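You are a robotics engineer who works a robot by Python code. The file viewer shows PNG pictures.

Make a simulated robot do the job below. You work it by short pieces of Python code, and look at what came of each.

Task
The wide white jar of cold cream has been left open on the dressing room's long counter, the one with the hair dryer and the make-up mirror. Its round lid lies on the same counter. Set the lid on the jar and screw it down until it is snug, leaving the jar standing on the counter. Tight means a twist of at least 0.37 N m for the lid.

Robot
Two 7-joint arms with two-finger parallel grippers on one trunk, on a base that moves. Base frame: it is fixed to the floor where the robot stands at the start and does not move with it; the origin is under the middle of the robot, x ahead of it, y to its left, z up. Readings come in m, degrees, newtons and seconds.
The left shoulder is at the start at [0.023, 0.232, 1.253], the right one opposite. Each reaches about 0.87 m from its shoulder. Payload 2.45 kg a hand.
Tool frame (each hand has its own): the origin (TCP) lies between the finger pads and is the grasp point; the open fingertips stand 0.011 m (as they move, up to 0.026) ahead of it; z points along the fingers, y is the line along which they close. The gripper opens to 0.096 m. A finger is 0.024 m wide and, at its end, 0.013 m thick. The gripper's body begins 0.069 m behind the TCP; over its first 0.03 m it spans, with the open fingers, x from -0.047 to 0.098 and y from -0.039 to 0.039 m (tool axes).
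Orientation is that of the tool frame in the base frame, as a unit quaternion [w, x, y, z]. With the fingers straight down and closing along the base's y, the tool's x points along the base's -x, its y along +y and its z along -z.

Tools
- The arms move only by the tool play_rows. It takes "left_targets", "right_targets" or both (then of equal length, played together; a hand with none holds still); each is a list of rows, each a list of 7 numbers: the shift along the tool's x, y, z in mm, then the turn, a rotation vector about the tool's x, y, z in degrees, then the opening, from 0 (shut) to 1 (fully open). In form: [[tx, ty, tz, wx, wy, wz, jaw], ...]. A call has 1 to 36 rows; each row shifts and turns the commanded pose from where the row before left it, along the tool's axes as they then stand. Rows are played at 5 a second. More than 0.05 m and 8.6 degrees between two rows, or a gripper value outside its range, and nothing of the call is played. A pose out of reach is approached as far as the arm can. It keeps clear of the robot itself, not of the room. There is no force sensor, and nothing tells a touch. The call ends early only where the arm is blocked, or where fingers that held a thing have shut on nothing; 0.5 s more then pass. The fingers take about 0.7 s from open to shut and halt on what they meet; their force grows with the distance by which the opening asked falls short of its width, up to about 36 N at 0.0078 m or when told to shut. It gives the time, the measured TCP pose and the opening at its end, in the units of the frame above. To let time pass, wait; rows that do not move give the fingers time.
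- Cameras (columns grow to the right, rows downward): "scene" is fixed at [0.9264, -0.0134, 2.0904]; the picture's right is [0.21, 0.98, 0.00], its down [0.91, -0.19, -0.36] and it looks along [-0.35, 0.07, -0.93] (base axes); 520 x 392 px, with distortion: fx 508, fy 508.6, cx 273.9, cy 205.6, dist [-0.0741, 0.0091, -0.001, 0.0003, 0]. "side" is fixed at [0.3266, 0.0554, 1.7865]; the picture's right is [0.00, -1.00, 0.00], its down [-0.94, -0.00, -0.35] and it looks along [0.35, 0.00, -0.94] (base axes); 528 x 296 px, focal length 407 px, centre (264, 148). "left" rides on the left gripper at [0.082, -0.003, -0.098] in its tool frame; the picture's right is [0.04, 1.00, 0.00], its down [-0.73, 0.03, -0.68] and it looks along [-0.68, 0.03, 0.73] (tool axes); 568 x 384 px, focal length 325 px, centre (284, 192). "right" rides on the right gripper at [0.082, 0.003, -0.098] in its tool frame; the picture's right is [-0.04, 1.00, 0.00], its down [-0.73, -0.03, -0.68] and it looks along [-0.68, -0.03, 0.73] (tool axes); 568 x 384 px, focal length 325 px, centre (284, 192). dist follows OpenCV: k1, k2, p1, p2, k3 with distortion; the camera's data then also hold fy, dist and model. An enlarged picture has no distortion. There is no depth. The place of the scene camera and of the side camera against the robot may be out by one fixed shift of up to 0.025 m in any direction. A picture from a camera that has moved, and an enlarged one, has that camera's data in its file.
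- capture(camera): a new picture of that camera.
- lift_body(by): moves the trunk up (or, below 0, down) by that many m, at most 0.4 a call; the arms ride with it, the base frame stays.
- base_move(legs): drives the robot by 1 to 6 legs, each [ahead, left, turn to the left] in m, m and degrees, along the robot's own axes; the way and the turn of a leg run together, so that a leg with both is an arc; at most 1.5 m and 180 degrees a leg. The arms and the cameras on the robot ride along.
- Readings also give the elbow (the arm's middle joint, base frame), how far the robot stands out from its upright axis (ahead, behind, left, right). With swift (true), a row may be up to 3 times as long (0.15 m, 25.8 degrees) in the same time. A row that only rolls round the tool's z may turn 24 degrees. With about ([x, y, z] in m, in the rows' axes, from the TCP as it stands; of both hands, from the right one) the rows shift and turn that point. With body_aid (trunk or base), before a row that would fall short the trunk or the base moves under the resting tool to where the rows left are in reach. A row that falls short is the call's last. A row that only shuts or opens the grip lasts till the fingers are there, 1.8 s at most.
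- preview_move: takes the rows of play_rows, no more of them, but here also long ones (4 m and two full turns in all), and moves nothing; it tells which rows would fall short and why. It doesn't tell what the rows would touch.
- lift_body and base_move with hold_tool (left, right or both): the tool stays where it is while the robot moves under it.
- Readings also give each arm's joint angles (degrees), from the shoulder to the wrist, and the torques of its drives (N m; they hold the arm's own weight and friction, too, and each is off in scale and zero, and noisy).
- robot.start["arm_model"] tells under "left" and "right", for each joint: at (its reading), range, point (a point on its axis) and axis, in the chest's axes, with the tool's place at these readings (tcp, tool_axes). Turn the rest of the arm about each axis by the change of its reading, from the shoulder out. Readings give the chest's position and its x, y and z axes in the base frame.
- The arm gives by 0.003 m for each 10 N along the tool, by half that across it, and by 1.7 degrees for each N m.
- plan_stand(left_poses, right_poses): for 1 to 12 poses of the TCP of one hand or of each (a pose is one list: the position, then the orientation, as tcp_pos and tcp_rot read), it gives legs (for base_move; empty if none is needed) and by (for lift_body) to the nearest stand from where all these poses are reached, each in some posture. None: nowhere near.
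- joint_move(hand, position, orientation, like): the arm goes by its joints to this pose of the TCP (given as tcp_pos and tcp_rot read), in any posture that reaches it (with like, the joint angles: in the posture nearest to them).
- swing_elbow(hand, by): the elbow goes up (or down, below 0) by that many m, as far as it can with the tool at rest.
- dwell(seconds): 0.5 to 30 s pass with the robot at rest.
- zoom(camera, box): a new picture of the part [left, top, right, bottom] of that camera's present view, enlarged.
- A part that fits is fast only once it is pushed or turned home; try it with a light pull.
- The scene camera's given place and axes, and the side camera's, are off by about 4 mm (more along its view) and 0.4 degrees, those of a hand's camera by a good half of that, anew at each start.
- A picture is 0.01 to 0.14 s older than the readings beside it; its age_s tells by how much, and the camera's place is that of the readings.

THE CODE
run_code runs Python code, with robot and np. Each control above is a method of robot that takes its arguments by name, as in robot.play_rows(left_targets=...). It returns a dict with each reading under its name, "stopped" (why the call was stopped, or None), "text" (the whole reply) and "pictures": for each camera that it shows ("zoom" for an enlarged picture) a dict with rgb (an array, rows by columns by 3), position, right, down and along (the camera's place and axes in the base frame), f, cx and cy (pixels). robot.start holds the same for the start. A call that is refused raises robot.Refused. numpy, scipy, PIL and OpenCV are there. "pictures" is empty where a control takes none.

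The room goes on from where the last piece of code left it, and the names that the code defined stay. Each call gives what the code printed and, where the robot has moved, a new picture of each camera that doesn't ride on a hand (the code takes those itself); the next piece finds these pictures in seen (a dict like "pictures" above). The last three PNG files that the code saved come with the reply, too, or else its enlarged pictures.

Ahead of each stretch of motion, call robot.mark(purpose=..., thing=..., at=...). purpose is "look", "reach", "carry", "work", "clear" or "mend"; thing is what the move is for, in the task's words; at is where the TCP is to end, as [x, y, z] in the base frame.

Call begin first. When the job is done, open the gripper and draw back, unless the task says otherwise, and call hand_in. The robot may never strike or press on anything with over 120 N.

Request:
begin()

```text
The code runs in /workdir/runs/start0.
t: 0.0
left_tcp_pos: [0.5318, 0.3188, 1.1342]
left_tcp_rot: [-0.002, -0.001, 1.0, 0.0]
left_opening: 0.096
left_joint angles: [90.5, 50.4, -74.4, 87.3, -91.0, 105.3, -143.2]
left_joint torques: [19.87, -2.46, 10.15, 1.73, -0.06, -0.27, -0.06]
left_elbow: [0.262, 0.4772, 1.2594]
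right_tcp_pos: [0.3516, -0.1495, 1.1448]
right_tcp_rot: [-0.001, 0.0, 1.0, -0.001]
right_opening: 0.0963
right_joint angles: [82.1, 41.1, -60.3, 127.0, -80.6, 113.0, -93.8]
right_joint torques: [10.61, 0.1, 5.85, 0.04, -0.05, -0.01, -0.03]
right_elbow: [0.2971, -0.4372, 1.2262]
trunk travel left (down, up): [-0.42, 0.147]
robot x, y, heading: [-0.0009, 0.0013, 0.3]
stands out: [0.585, 0.295, 0.554, 0.513]
chest position: [0.0078, -0.0002, 1.2518]
chest axes: [[0.9999, 0.0, -0.0169], [0.0, 1.0, -0.0008], [0.0169, 0.0008, 0.9999]]
at 0 s; pictures: scene, side
```

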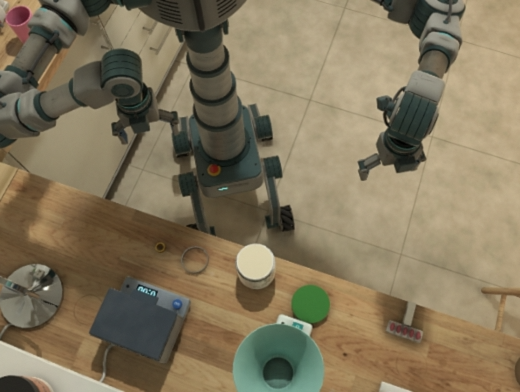

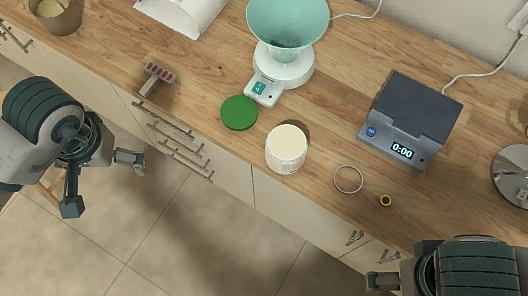

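```python
print(robot.start.keys())
print(robot.start['arm_model'])
for k,v in robot.start['pictures'].items():
    print(k,{a:b for a,b in v.items() if a!='rgb'})
z1=robot.zoom(camera='side',box=[210,80,330,190])
z2=robot.zoom(camera='scene',box=[220,230,350,340])
for z in (z1,z2):
    v=z['pictures']['zoom'];print(v['rgb'].shape,{a:b for a,b in v.items() if a!='rgb'})
```

```text
dict_keys(['stopped', 'text', 't', 'left_tcp_pos', 'left_tcp_rot', 'left_opening', 'left_joint angles', 'left_joint torques', 'left_elbow', 'right_tcp_pos', 'right_tcp_rot', 'right_opening', 'right_joint angles', 'right_joint torques', 'right_elbow', 'trunk travel left (down, up)', 'robot x, y, heading', 'stands out', 'chest position', 'chest axes', 'pictures', 'arm_model'])
{'left': {'at': [90.54, 50.43, -74.37, 87.34, -90.97, 105.34, -143.19], 'range': [[-66.0, 170.0], [-23.0, 147.0], [-147.0, 147.0], [2.0, 144.0], [-164.0, 164.0], [-115.0, 115.0], [-172.0, 172.0]], 'point': [[0.0151, 0.1604, 0.0014], [0.0151, 0.2314, 0.0014], [0.0806, 0.3107, 0.0024], [0.2561, 0.4773, 0.013], [0.3522, 0.443, 0.0412], [0.5176, 0.3187, 0.1013], [0.5186, 0.3187, 0.0463]], 'axis': [[0.0, -1.0, -0.0008], [-0.0134, -0.0008, 0.9999], [-0.6369, -0.7709, -0.0092], [0.2206, -0.1709, -0.9603], [-0.7675, 0.5772, -0.279], [0.5982, 0.8013, 0.0124], [-0.0195, -0.0009, 0.9998]], 'slides': [False, False, False, False, False, False, False], 'tcp': [0.5216, 0.3189, -0.1052], 'tool_axes': [[-0.9998, -0.0011, -0.0195], [-0.0012, 1.0, 0.0008], [0.0195, 0.0009, -0.9998]]}, 'right': {'at': [82.14, 41.08, -60.35, 127.03, -80.59, 112.96, -93.82], 'range': [[-66.0, 170.0], [-23.0, 147.0], [-147.0, 147.0], [2.0, 144.0], [-164.0, 164.0], [-115.0, 115.0], [-172.0, 172.0]], 'point': [[0.0151, -0.1624, 0.0011], [0.0151, -0.2334, 0.001],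 [0.092, -0.3011, -0.0093], [0.2907, -0.439, -0.0209], [0.3259, -0.3498, 0.024], [0.3376, -0.152, 0.1084], [0.3387, -0.152, 0.0534]], 'axis': [[0.0, -1.0, -0.0008], [-0.1329, 0.0008, -0.9911], [0.7471, -0.6571, -0.1007], [-0.2067, -0.3736, 0.9043], [0.0544, 0.9184, 0.3919], [-0.9975, 0.0674, -0.0194], [0.0195, 0.0007, -0.9998]], 'slides': [False, False, False, False, False, False, False], 'tcp': [0.3417, -0.1519, -0.0982], 'tool_axes': [[-0.9998, 0.0007, -0.0195], [0.0007, 1.0, 0.0007], [0.0195, 0.0007, -0.9998]]}}
scene {'position': array([ 0.9264, -0.0134,  2.0904]), 'right': array([0.2074, 0.9783, 0.    ]), 'down': array([ 0.9133, -0.1936, -0.3583]), 'along': array([-0.3505,  0.0743, -0.9336]), 'f': 508.0, 'cx': 273.9, 'cy': 205.6, 'fy': 508.6, 'dist': array([-0.0741,  0.0091, -0.001 ,  0.0003,  0.    ]), 'model': 'radial', 'age_s': 0.025}
right {'position': array([ 0.2687, -0.1461,  1.2436]), 'right': array([ 0.0399,  0.9992, -0.001 ]), 'down': array([ 0.734 , -0.0286,  0.6785]), 'along': array([ 0.6779, -0.0278, -0.7346]), 'f': 325.1, 'cx': 284.0, 'cy': 192.0, 'age_s': 0.03}
left {'position': array([0.4506, 0.3161, 1.232 ]), 'right': array([-0.0421,  0.9992, -0.0015]), 'down': array([0.7346, 0.0319, 0.6777]), 'along': array([ 0.6772,  0.0275, -0.7353]), 'f': 325.1, 'cx': 284.0, 'cy': 192.0, 'age_s': 0.048}
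side {'position': array([0.3266, 0.0554, 1.7865]), 'right': array([ 0.0049, -1.    ,  0.    ]), 'down': array([-0.937 , -0.0046, -0.3493]), 'along': array([ 0.3493,  0.0017, -0.937 ]), 'f': 406.6, 'cx': 264.0, 'cy': 148.0, 'age_s': 0.044}
(296, 528, 3) {'position': array([0.3266, 0.0554, 1.7865]), 'right': array([ 0.0049, -1.    ,  0.    ]), 'down': array([-0.937 , -0.0046, -0.3493]), 'along': array([ 0.3493,  0.0017, -0.937 ]), 'f': 1094.2, 'cx': 247.9, 'cy': 183.0, 'age_s': 0.044}
(392, 520, 3) {'position': array([ 0.9264, -0.0134,  2.0904]), 'right': array([0.2074, 0.9783, 0.    ]), 'down': array([ 0.9133, -0.1936, -0.3583]), 'along': array([-0.3505,  0.0743, -0.9336]), 'f': 1793.3, 'cx': 220.3, 'cy': -86.0, 'age_s': 0.025}
at 0 s; pictures: 002_zoom.png, 003_zoom.png
```

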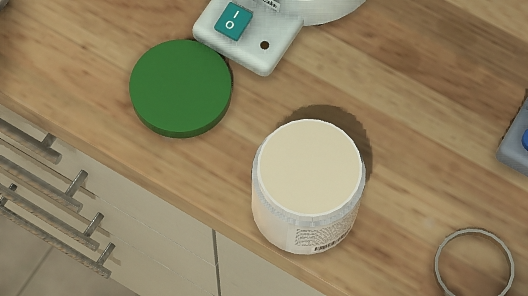

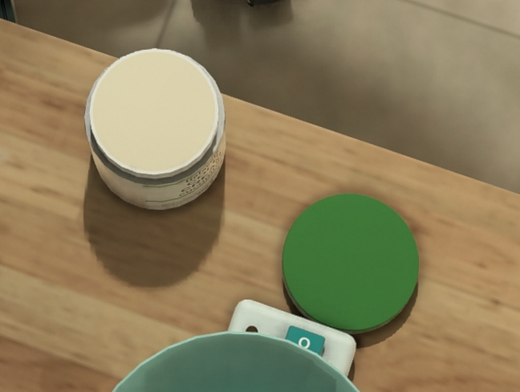

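```python
from PIL import Image
import cv2
def save(p,name,s=1):
    im=Image.fromarray(p['rgb'] if isinstance(p,dict) else p)
    if s!=1: im=im.resize((int(im.width*s),int(im.height*s)),Image.BICUBIC)
    im.save(name)
P=robot.start['pictures']
save(P['left'],'l.png',1.5);save(P['right'],'r.png',1.5)
save(P['side'],'s.png',2.5)
```

```text
at 0 s; pictures: l.png, r.png, s.png
```

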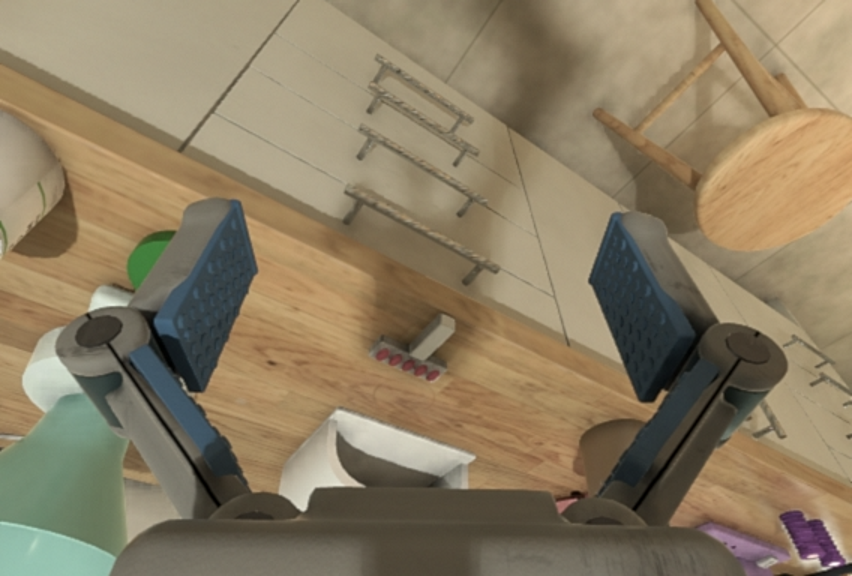

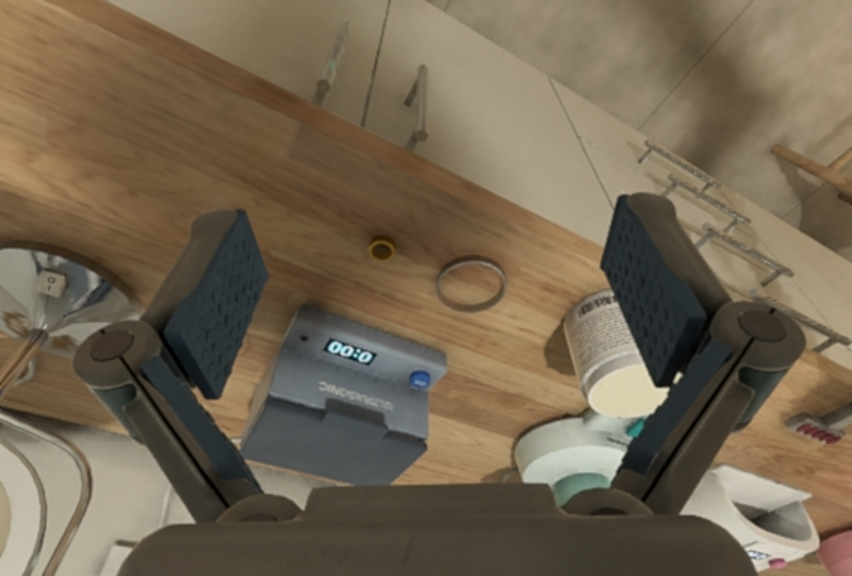

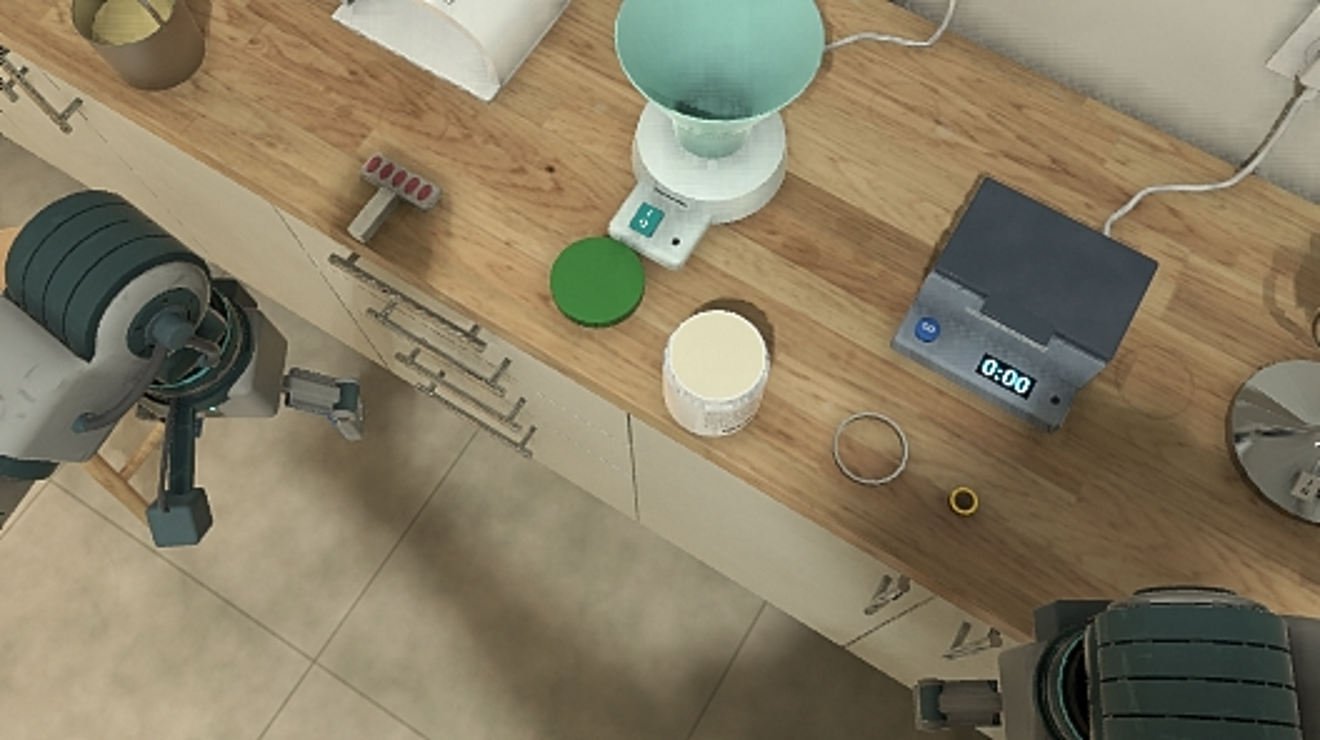

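```python
def zm(cam,box):
    return robot.zoom(camera=cam,box=box)['pictures']['zoom']
Z={}
Z['side_jar']=zm('side',[240,115,340,181])
Z['side_lid']=zm('side',[200,85,290,140])
Z['scene_jar']=zm('scene',[212,233,300,300])
Z['scene_lid']=zm('scene',[266,270,354,337])
def ray(p,u,v):
    if 'dist' in p:
        K=np.array([[p['f'],0,p['cx']],[0,p['fy'],p['cy']],[0,0,1]])
        x,y=cv2.undistortPoints(np.array([[[u,v]]],float),K,np.array(p['dist']))[0,0]
    else:
        x=(u-p['cx'])/p['f'];y=(v-p['cy'])/p['f']
    d=np.array(p['along'])+x*np.array(p['right'])+y*np.array(p['down'])
    return np.array(p['position']),d/np.linalg.norm(d)
def proj(p,X):
    X=np.atleast_2d(X)-np.array(p['position'])
    x=X@p['right']/(X@p['along']);y=X@p['down']/(X@p['along'])
    if 'dist' in p:
        k1,k2,p1,p2,k3=p['dist'];r2=x*x+y*y;s=1+k1*r2+k2*r2*r2
        x,y=x*s+2*p1*x*y+p2*(r2+2*x*x),y*s+p1*(r2+2*y*y)+2*p2*x*y
        return np.c_[x*p['f']+p['cx'],y*p['fy']+p['cy']]
    return np.c_[x*p['f']+p['cx'],y*p['f']+p['cy']]
def tri(*rs):
    A=np.zeros((3,3));b=np.zeros(3)
    for o,d in rs:
        M=np.eye(3)-np.outer(d,d);A+=M;b+=M@o
    X=np.linalg.solve(A,b)
    return X,[round(float(np.linalg.norm(np.cross(X-o,d))),4) for o,d in rs]
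def onz(p,u,v,z):
    o,d=ray(p,u,v);return o+d*(z-o[2])/d[2]
save(Z['side_jar'],'a.png',2);save(Z['scene_jar'],'b.png',2);save(Z['side_lid'],'c.png',2)
```

```text
at 0 s; pictures: a.png, b.png, c.png
```

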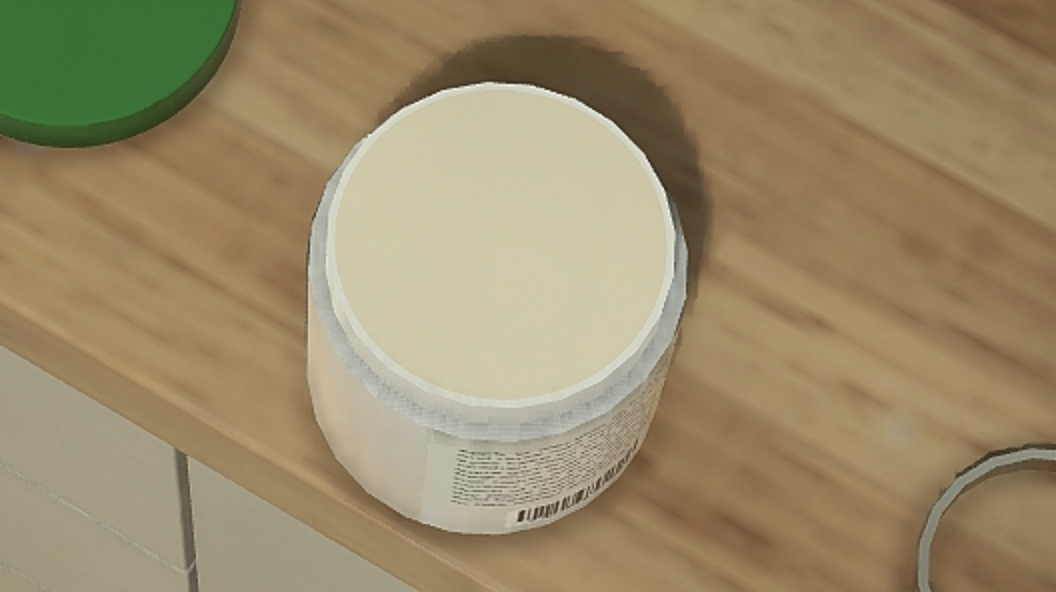

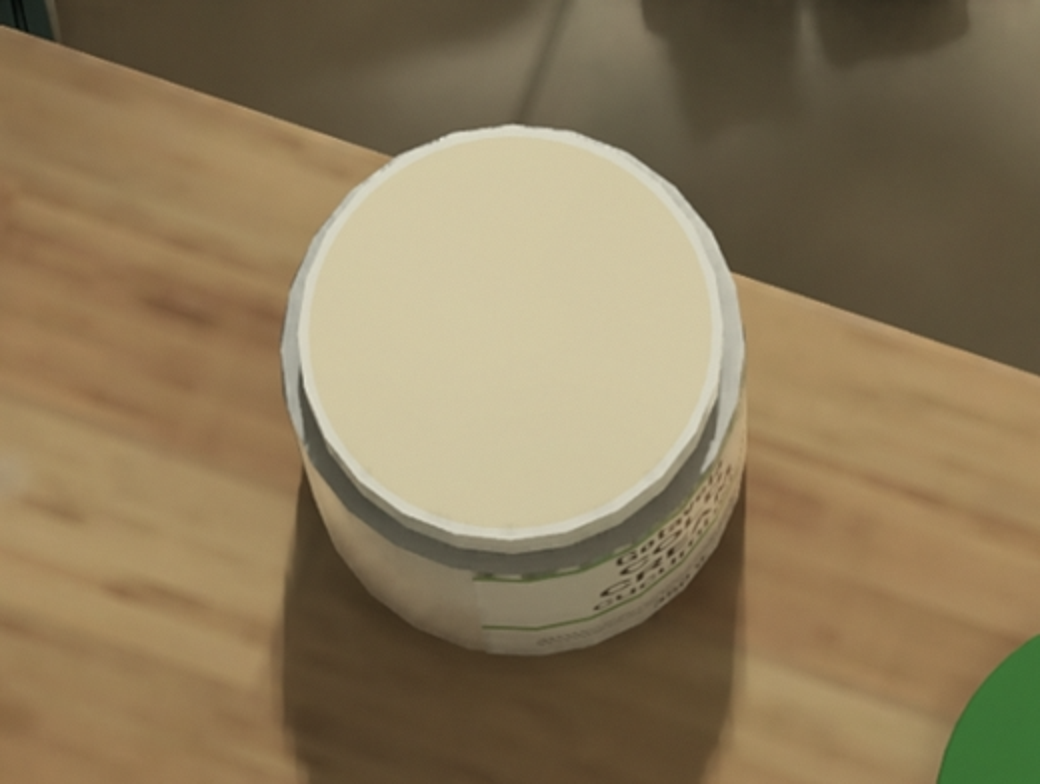

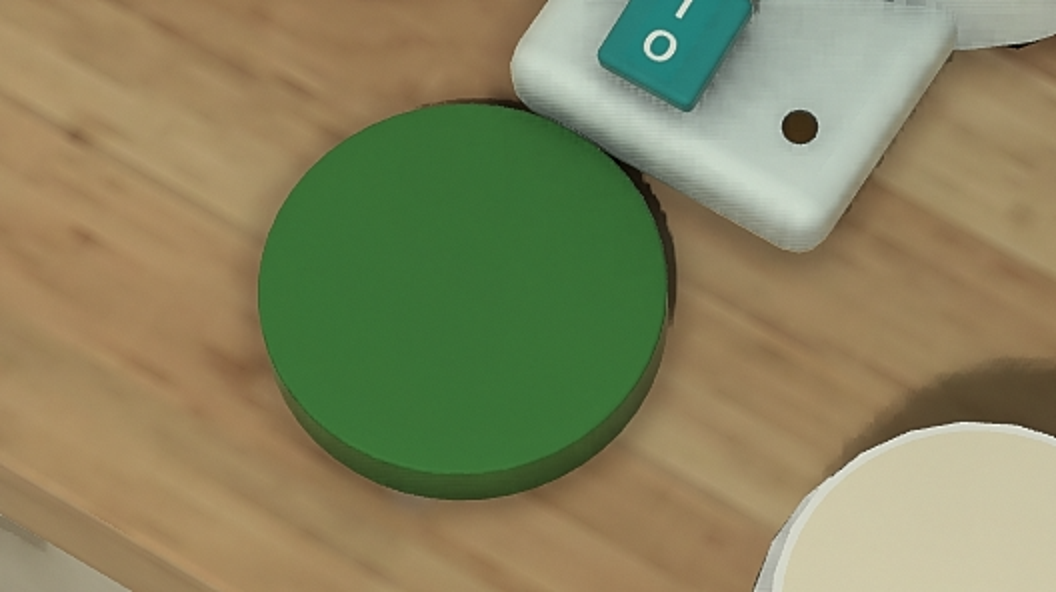

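```python
Z['r_lm']=zm('right',[200,140,370,270])
Z['side_lm']=zm('side',[320,115,470,215])
Z['scene_lm']=zm('scene',[120,230,230,320])
save(Z['r_lm'],'a.png',2);save(Z['side_lm'],'b.png',2);save(Z['scene_lm'],'c.png',2)
```

```text
at 0 s; pictures: a.png, b.png, c.png
```

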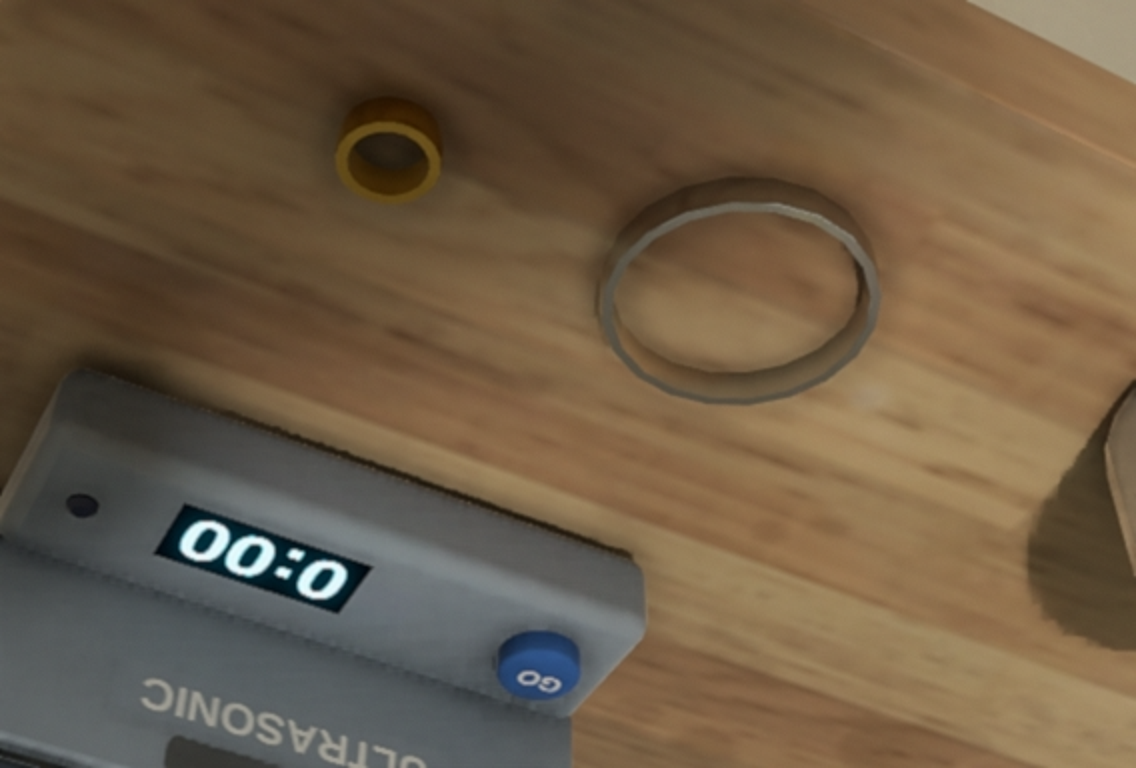

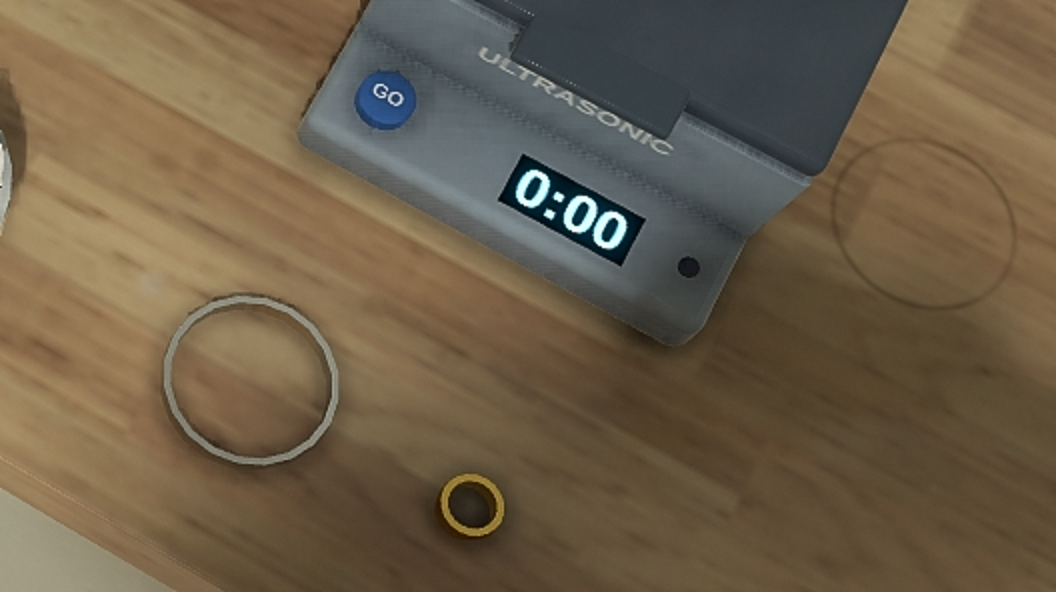

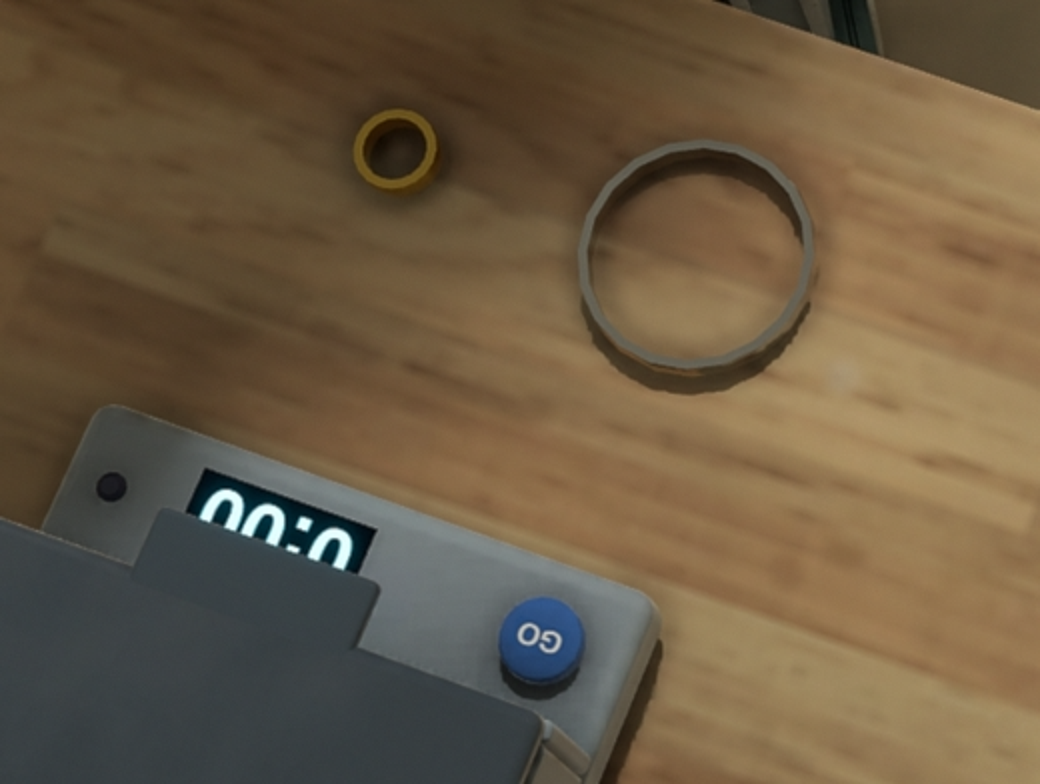

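```python
Z['r_jar']=zm('right',[340,175,510,310])
Z['l_jar']=zm('left',[0,60,200,230])
save(Z['r_jar'],'a.png',2);save(Z['l_jar'],'b.png',2);save(Z['scene_lid'],'c.png',2)
```

```text
at 0 s; pictures: a.png, b.png, c.png
```

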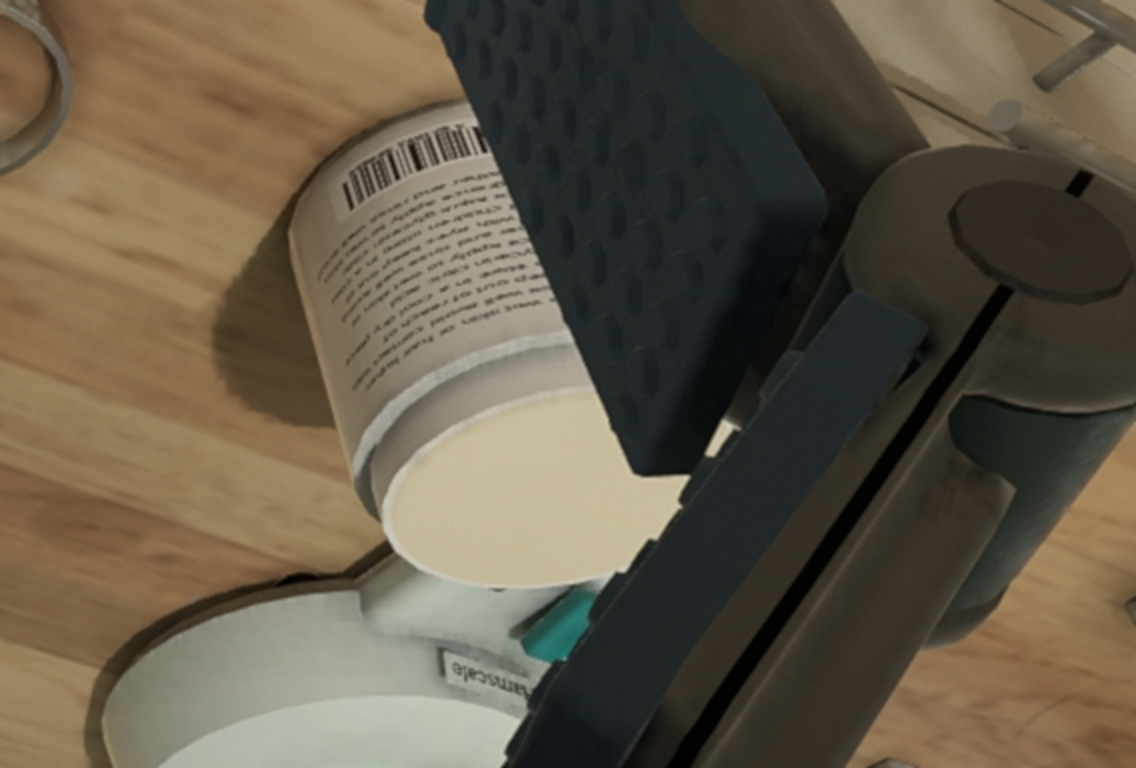

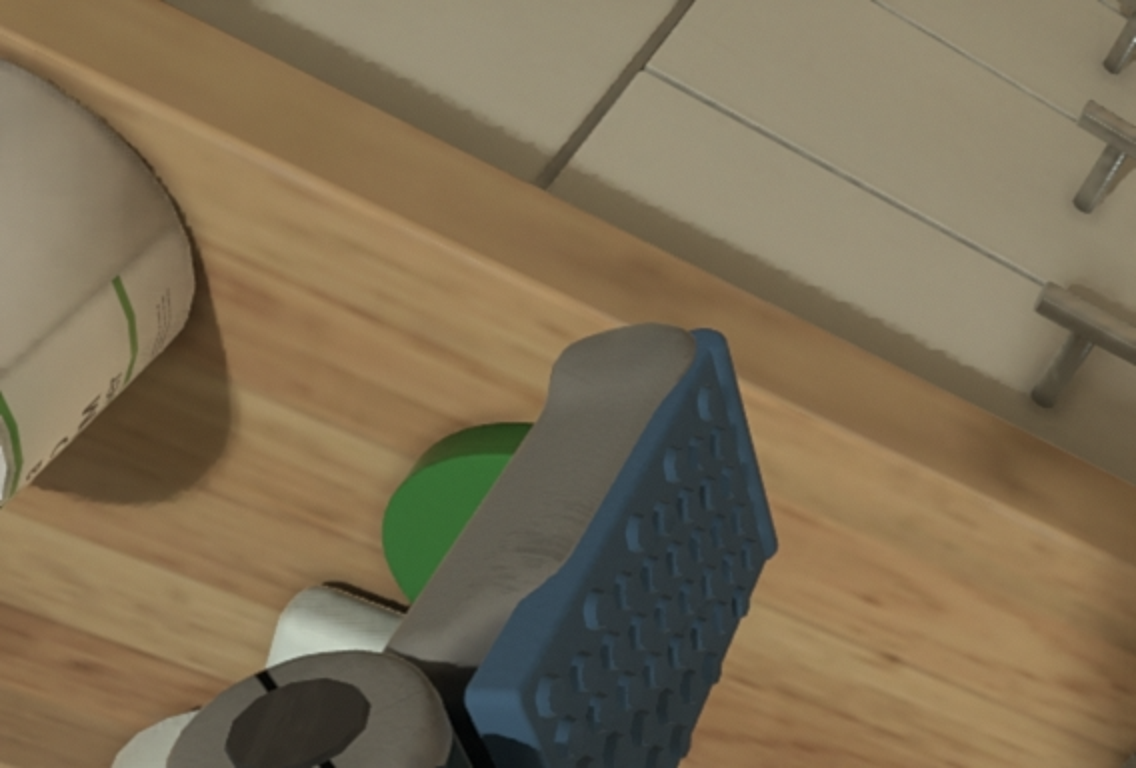

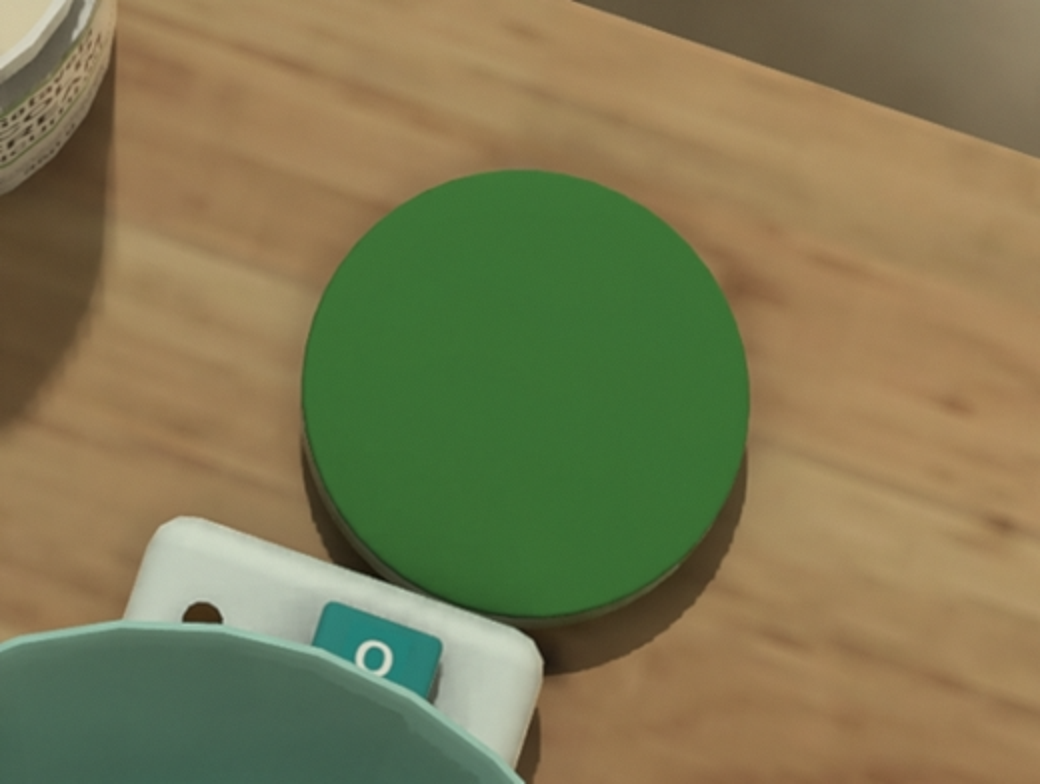

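```python
np.set_printoptions(precision=4,suppress=True)
LM={'gold':((389,161),(472.5,505),(396,150)),'bangle':((741,305),(251,380),(697,254)),'go':((539,680),(387,95),(540,637)),'led':((82,506),(689,267),(111,486)),'spot':((866,397),(148,284),(842,375)),
'disp1':((184,504),(622,266),(205,468)),'disp2':((372,567),(498,200),(377,529))}
for k,(a,b,c) in LM.items():
    rr=ray(Z['r_lm'],a[0]/2,a[1]/2);rs=ray(Z['side_lm'],b[0]/2,b[1]/2);rc=ray(Z['scene_lm'],c[0]/2,c[1]/2)
    X,e=tri(rs,rc); o,d=rr
    print(k,X,e,'off from right ray',(o+d*((X-o)@d))-X, tri(rr,rs),tri(rr,rc))
X,e=tri(ray(Z['side_jar'],501/2,245/2),ray(Z['scene_jar'],511/2,332/2));print('jar top',X,e)
print('neck dia',np.linalg.norm(onz(Z['side_jar'],327/2,245/2,X[2])-onz(Z['side_jar'],676/2,245/2,X[2])),np.linalg.norm(onz(Z['scene_jar'],299/2,332/2,X[2])-onz(Z['scene_jar'],723/2,332/2,X[2])))
print('body dia',np.linalg.norm(onz(Z['side_jar'],308/2,265/2,X[2]-.015)-onz(Z['side_jar'],689/2,265/2,X[2]-.015)),np.linalg.norm(onz(Z['scene_jar'],281/2,360/2,X[2]-.015)-onz(Z['scene_jar'],746/2,360/2,X[2]-.015)))
X,e=tri(ray(Z['side_lid'],463/2,288/2),ray(Z['scene_lid'],526/2,393/2));print('lid top',X,e)
print('lid dia',np.linalg.norm(onz(Z['side_lid'],258/2,288/2,X[2])-onz(Z['side_lid'],668/2,288/2,X[2])),np.linalg.norm(onz(Z['scene_lid'],302/2,393/2,X[2])-onz(Z['scene_lid'],750/2,393/2,X[2])))
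print('switch O',tri(ray(Z['side_lid'],660/2,46/2),ray(Z['scene_lid'],374/2,659/2)))
print('steamer led',tri(ray(Z['side_lid'],800/2,127/2),ray(Z['scene_lid'],202/2,621/2)))
Z['side_fun']=zm('side',[200,0,380,110]);Z['scene_fun']=zm('scene',[210,290,350,392])
save(Z['side_fun'],'a.png',2);save(Z['scene_fun'],'b.png',2);save(P['scene'],'c.png',2.5)
```

```text
gold [ 0.5321 -0.2112  0.9097] [0.0004, 0.0004] off from right ray [ 0.0006  0.0157 -0.0018] (array([ 0.5276, -0.2006,  0.9192]), [0.0071, 0.0071]) (array([ 0.5324, -0.2034,  0.9099]), [0.0081, 0.0081])
bangle [ 0.5797 -0.1325  0.9102] [0.0008, 0.0008] off from right ray [-0.002   0.0161 -0.0004] (array([ 0.5736, -0.1232,  0.9195]), [0.0071, 0.0071]) (array([ 0.5785, -0.1249,  0.9108]), [0.0085, 0.0085])
go [ 0.683  -0.1852  0.9424] [0.001, 0.001] off from right ray [-0.0011  0.0162 -0.0027] (array([ 0.6793, -0.1756,  0.9454]), [0.0075, 0.0075]) (array([ 0.6823, -0.1776,  0.941 ]), [0.0087, 0.0087])
led [ 0.6174 -0.2937  0.9342] [0.0004, 0.0004] off from right ray [ 0.0022  0.0152 -0.0039] (array([ 0.6159, -0.2841,  0.9364]), [0.0076, 0.0076]) (array([ 0.6184, -0.2861,  0.9326]), [0.0082, 0.0082])
spot [ 0.6201 -0.0981  0.9024] [0.002, 0.002] off from right ray [-0.0027  0.0146 -0.    ] (array([ 0.6149, -0.0895,  0.9092]), [0.006, 0.006]) (array([ 0.6184, -0.0918,  0.9033]), [0.0084, 0.0084])
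disp1 [ 0.6177 -0.2686  0.9342] [0.0003, 0.0003] off from right ray [ 0.0017  0.0155 -0.0034] (array([ 0.6153, -0.2588,  0.9375]), [0.0076, 0.0076]) (array([ 0.6185, -0.2609,  0.9329]), [0.0081, 0.0081])
disp2 [ 0.6437 -0.2253  0.9343] [0.0007, 0.0007] off from right ray [ 0.0004  0.0158 -0.0027] (array([ 0.6403, -0.2155,  0.9382]), [0.0074, 0.0074]) (array([ 0.6438, -0.2176,  0.9333]), [0.0083, 0.0083])
jar top [0.6357 0.0072 0.9918] [0.0015, 0.0015]
neck dia 0.08158397941257917 0.08102207062253317
body dia 0.09055937670424405 0.08991304207394006
lid top [0.7413 0.1146 0.9177] [0.0019, 0.0019]
lid dia 0.08984741975115283 0.08922325937053831
switch O (array([0.7885, 0.0716, 0.9411]), [0.0019, 0.0019])
steamer led (array([0.7735, 0.0411, 0.9323]), [0.0017, 0.0017])
at 0 s; pictures: a.png, b.png, c.png
```

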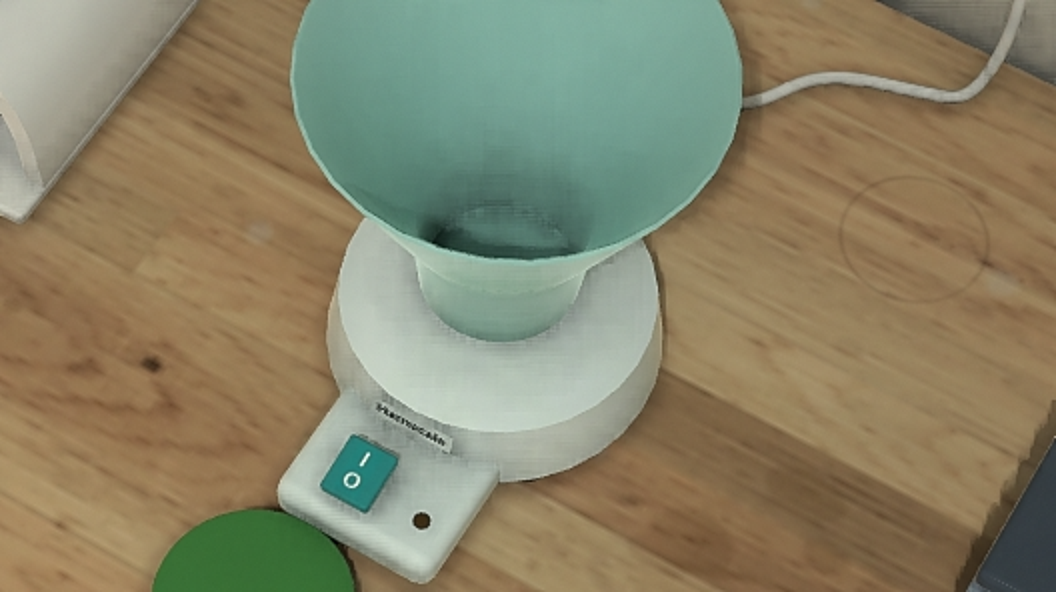

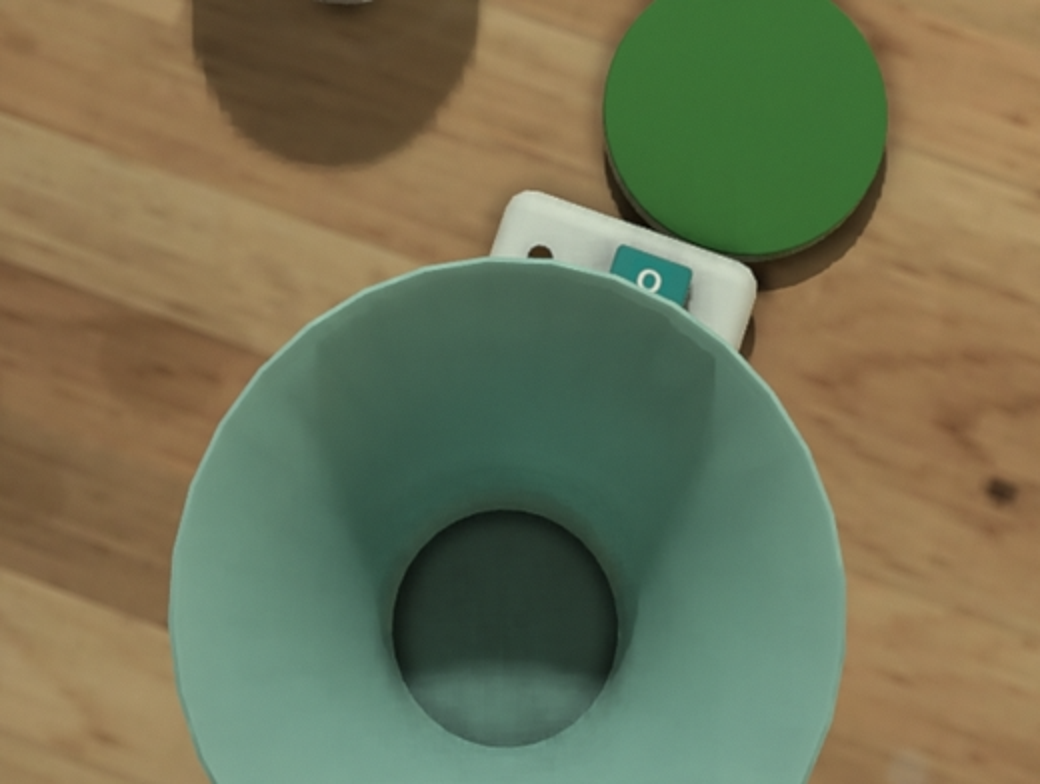

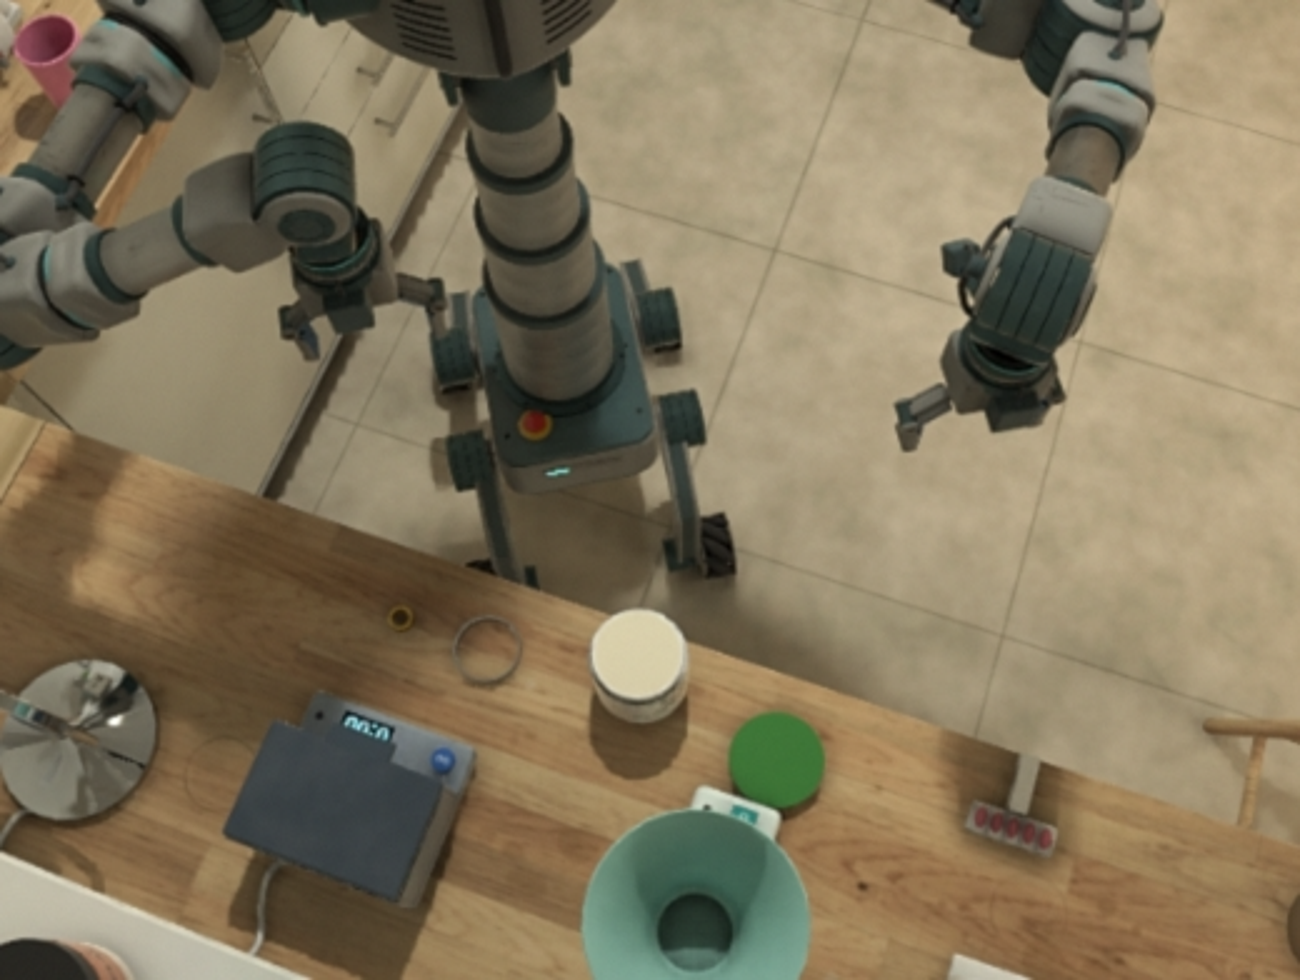

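```python
Z['l_lm']=zm('left',[180,110,400,270])
Z['side_lm2']=zm('side',[110,45,250,135])
Z['scene_lm2']=zm('scene',[325,285,445,375])
save(Z['l_lm'],'a.png',2);save(Z['side_lm2'],'b.png',2);save(Z['scene_lm2'],'c.png',2)
```

```text
at 0 s; pictures: a.png, b.png, c.png
```

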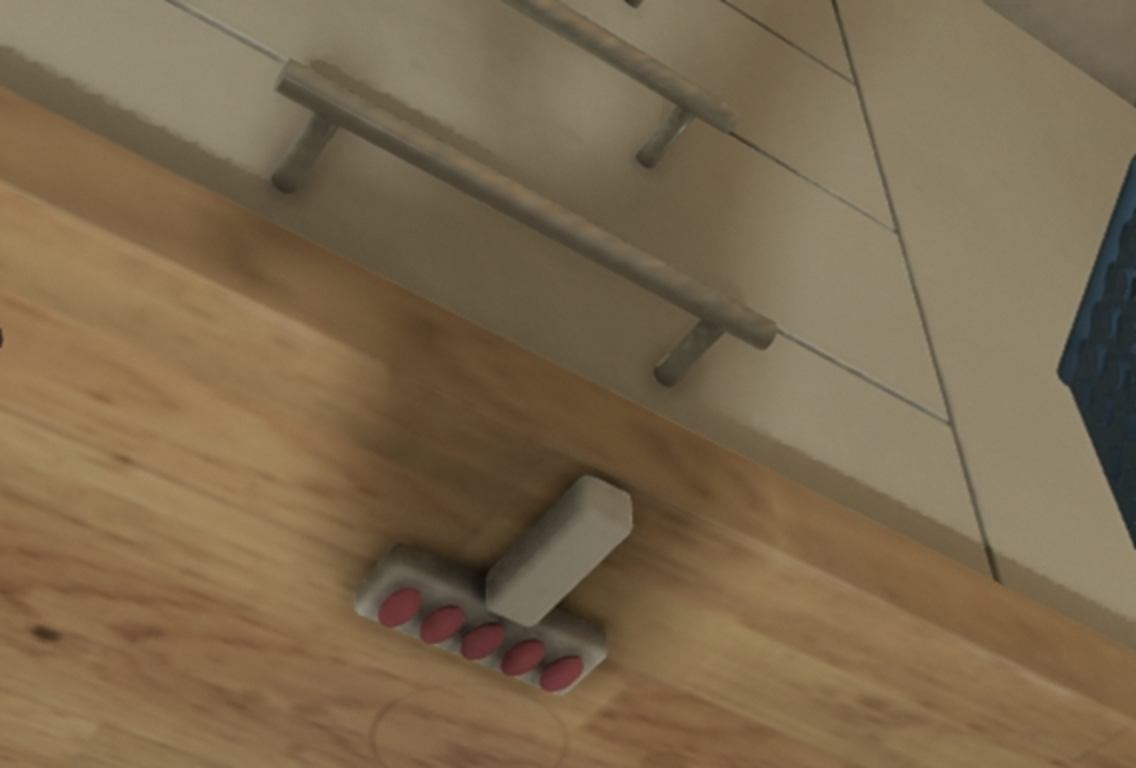

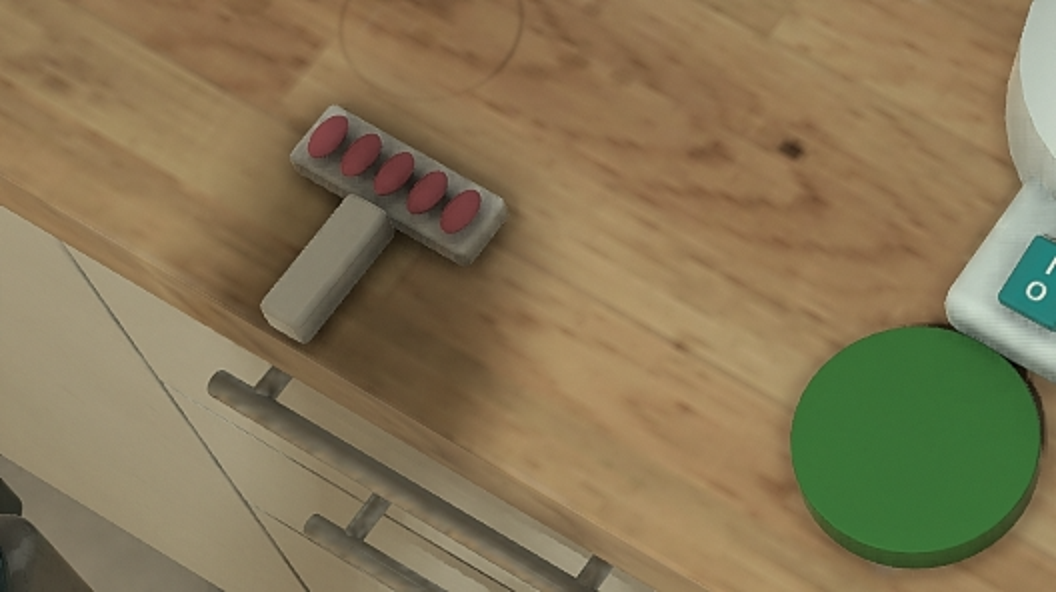

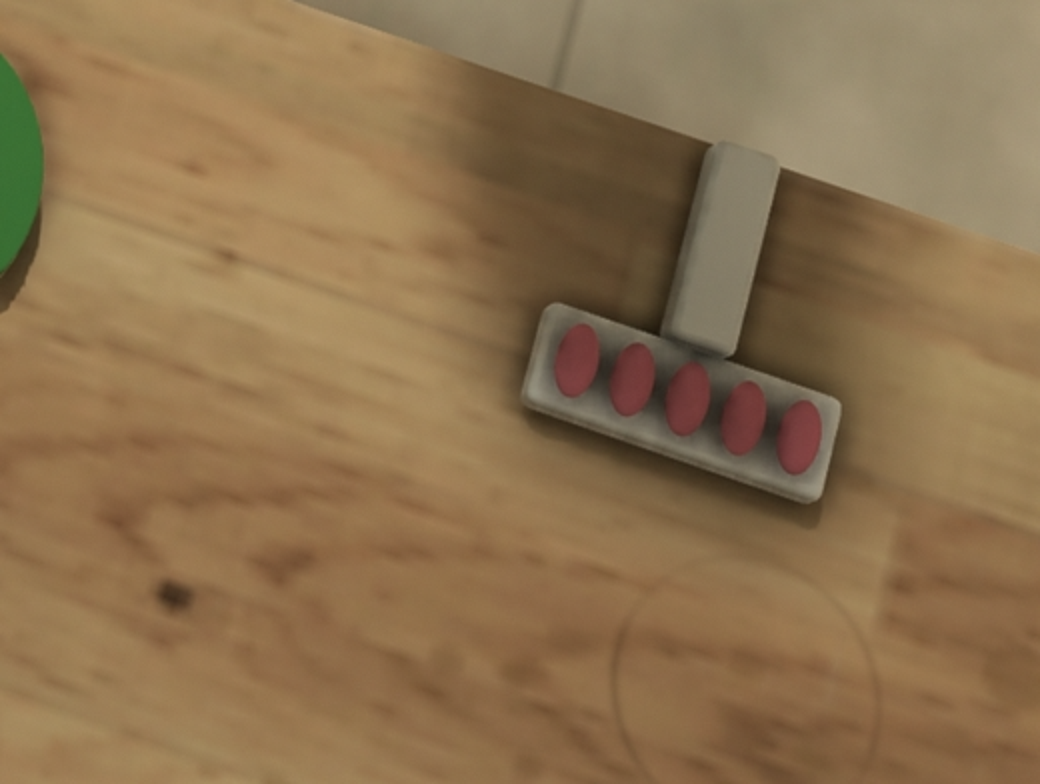

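```python
from scipy.optimize import least_squares
from scipy.spatial.transform import Rotation as Rot
obs=[]  # (point, cam, pic, u, v)
for k,(a,b,c) in LM.items():
    if k=='bangle': continue
    obs+=[(k,'right',Z['r_lm'],a),(k,'side',Z['side_lm'],b),(k,'scene',Z['scene_lm'],c)]
LM2={'knot':((45,634),(792,149),(174,596)),'k2':((123,459),(679,346),(227,256)),'n1':((400,607),(461,211),(577,360)),'n3':((483,641),(394,173),(688,399)),'n5':((562,674),(328,136),(799,437))}
for k,(a,b,c) in LM2.items():
    obs+=[(k,'left',Z['l_lm'],a),(k,'side',Z['side_lm2'],b),(k,'scene',Z['scene_lm2'],c)]
obs+=[('jar','side',Z['side_jar'],(501,245)),('jar','scene',Z['scene_jar'],(511,332)),('lid','side',Z['side_lid'],(463,288)),('lid','scene',Z['scene_lid'],(526,393)),('O','side',Z['side_lid'],(660,46)),('O','scene',Z['scene_lid'],(374,659))]
names=sorted({o[0] for o in obs});cams=['side','scene','left','right']
def corr(p,dt,dr):
    q=dict(p);R=Rot.from_rotvec(dr).as_matrix()
    q['position']=p['position']+dt
    for a in('right','down','along'):q[a]=R@p[a]
    return q
X0=np.array([tri(*[ray(o[2],o[3][0]/2,o[3][1]/2) for o in obs if o[0]==n and o[1] in('side','scene')])[0] for n in names])
def unpack(x):
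    sh=x[:3];C={c:(x[3+6*i:6+6*i]+(sh if i<2 else 0),x[6+6*i:9+6*i]) for i,c in enumerate(cams)}
    return sh,C,x[27:].reshape(-1,3)
def res(x):
    sh,C,X=unpack(x);r=list(sh/0.015)
    for i,c in enumerate(cams):
        r+=list(x[3+6*i:6+6*i]/(0.003 if i<2 else 0.0015))+list(x[6+6*i:9+6*i]/np.radians(0.3 if i<2 else 0.15))
    for n,c,p,uv in obs:
        o,d=ray(corr(p,*C[c]),uv[0]/2,uv[1]/2);r+=list(np.cross(X[names.index(n)]-o,d)/0.0005)
    return np.array(r)
s=least_squares(res,np.r_[np.zeros(27),X0.ravel()]);sh,C,X=unpack(s.x)
cov=np.linalg.inv(s.jac.T@s.jac);sd=np.sqrt(np.diag(cov))[27:].reshape(-1,3)
print(sh,s.cost);print({c:(C[c][0],np.degrees(C[c][1])) for c in C})
for n,x,e in zip(names,X,sd):print(n,x,e)
cs=lambda p:corr(p,*C['side']);cc=lambda p:corr(p,*C['scene'])
# funnel rim
pts=[(cs(Z['side_fun']),[(291,76),(310,150),(370,217),(450,254),(530,264),(620,247),(700,192),(735,125),(742,65),(722,0),(307,0)]),(cc(Z['scene_fun']),[(169,600),(190,480),(310,322),(420,268),(520,257),(620,278),(720,335),(808,450),(846,610),(825,740),(195,765)])]
def fitcirc(pts,x0):
    def f(x):
        return [np.linalg.norm(onz(p,u/2,v/2,x[2])[:2]-x[:2])-x[3] for p,l in pts for u,v in l]
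    s=least_squares(f,x0);return s.x,np.std(s.fun)
print('funnel',fitcirc(pts,[.87,0,1.15,.08]))
# counter edge
e1=onz(cc(P['scene']),45/2.5,422/2.5,0.9);e2=onz(cc(P['scene']),1290/2.5,842/2.5,0.9);print(e1,e2,np.degrees(np.arctan2(*(e2-e1)[1::-1])))
```

```text
[-0.0035  0.0084 -0.0166] 7.721717557139524
{'side': (array([-0.0023,  0.0075, -0.0175]), array([ 0.0087, -0.2528,  0.0227])), 'scene': (array([-0.0049,  0.0096, -0.0164]), array([ 0.1428,  0.2998, -0.0087])), 'left': (array([-0.0004,  0.0007, -0.0008]), array([0.061 , 0.0757, 0.0162])), 'right': (array([ 0.0005, -0.0008,  0.001 ]), array([-0.0033, -0.0891, -0.1058]))}
O [0.7798 0.0809 0.9443] [0.0026 0.0015 0.0024]
disp1 [ 0.6121 -0.2521  0.9394] [0.0022 0.0021 0.0025]
disp2 [ 0.6376 -0.2098  0.9392] [0.0022 0.002  0.0024]
go [ 0.6761 -0.1705  0.9464] [0.0023 0.0019 0.0024]
gold [ 0.5282 -0.1957  0.9164] [0.0019 0.0019 0.0027]
jar [0.6296 0.0177 0.9946] [0.0021 0.0015 0.0022]
k2 [0.7758 0.2097 0.9104] [0.0027 0.0016 0.0026]
knot [0.8579 0.173  0.9102] [0.003  0.0016 0.0026]
led [ 0.6118 -0.2767  0.9394] [0.0022 0.0022 0.0025]
lid [0.7333 0.123  0.9221] [0.0025 0.0015 0.0026]
n1 [0.8229 0.2899 0.9239] [0.0029 0.0018 0.0026]
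n3 [0.8386 0.3156 0.9238] [0.003  0.0018 0.0027]
n5 [0.8539 0.3411 0.924 ] [0.0031 0.0019 0.0027]
spot [ 0.6144 -0.0854  0.9081] [0.0021 0.0016 0.0025]
funnel (array([0.8685, 0.0173, 1.098 , 0.0849]), np.float64(0.0005246540435660109))
[ 0.2356 -0.5377  0.9   ] [0.906  0.5706 0.9   ] 58.830134878259564
at 0 s; pictures: none, as the robot has not moved
```

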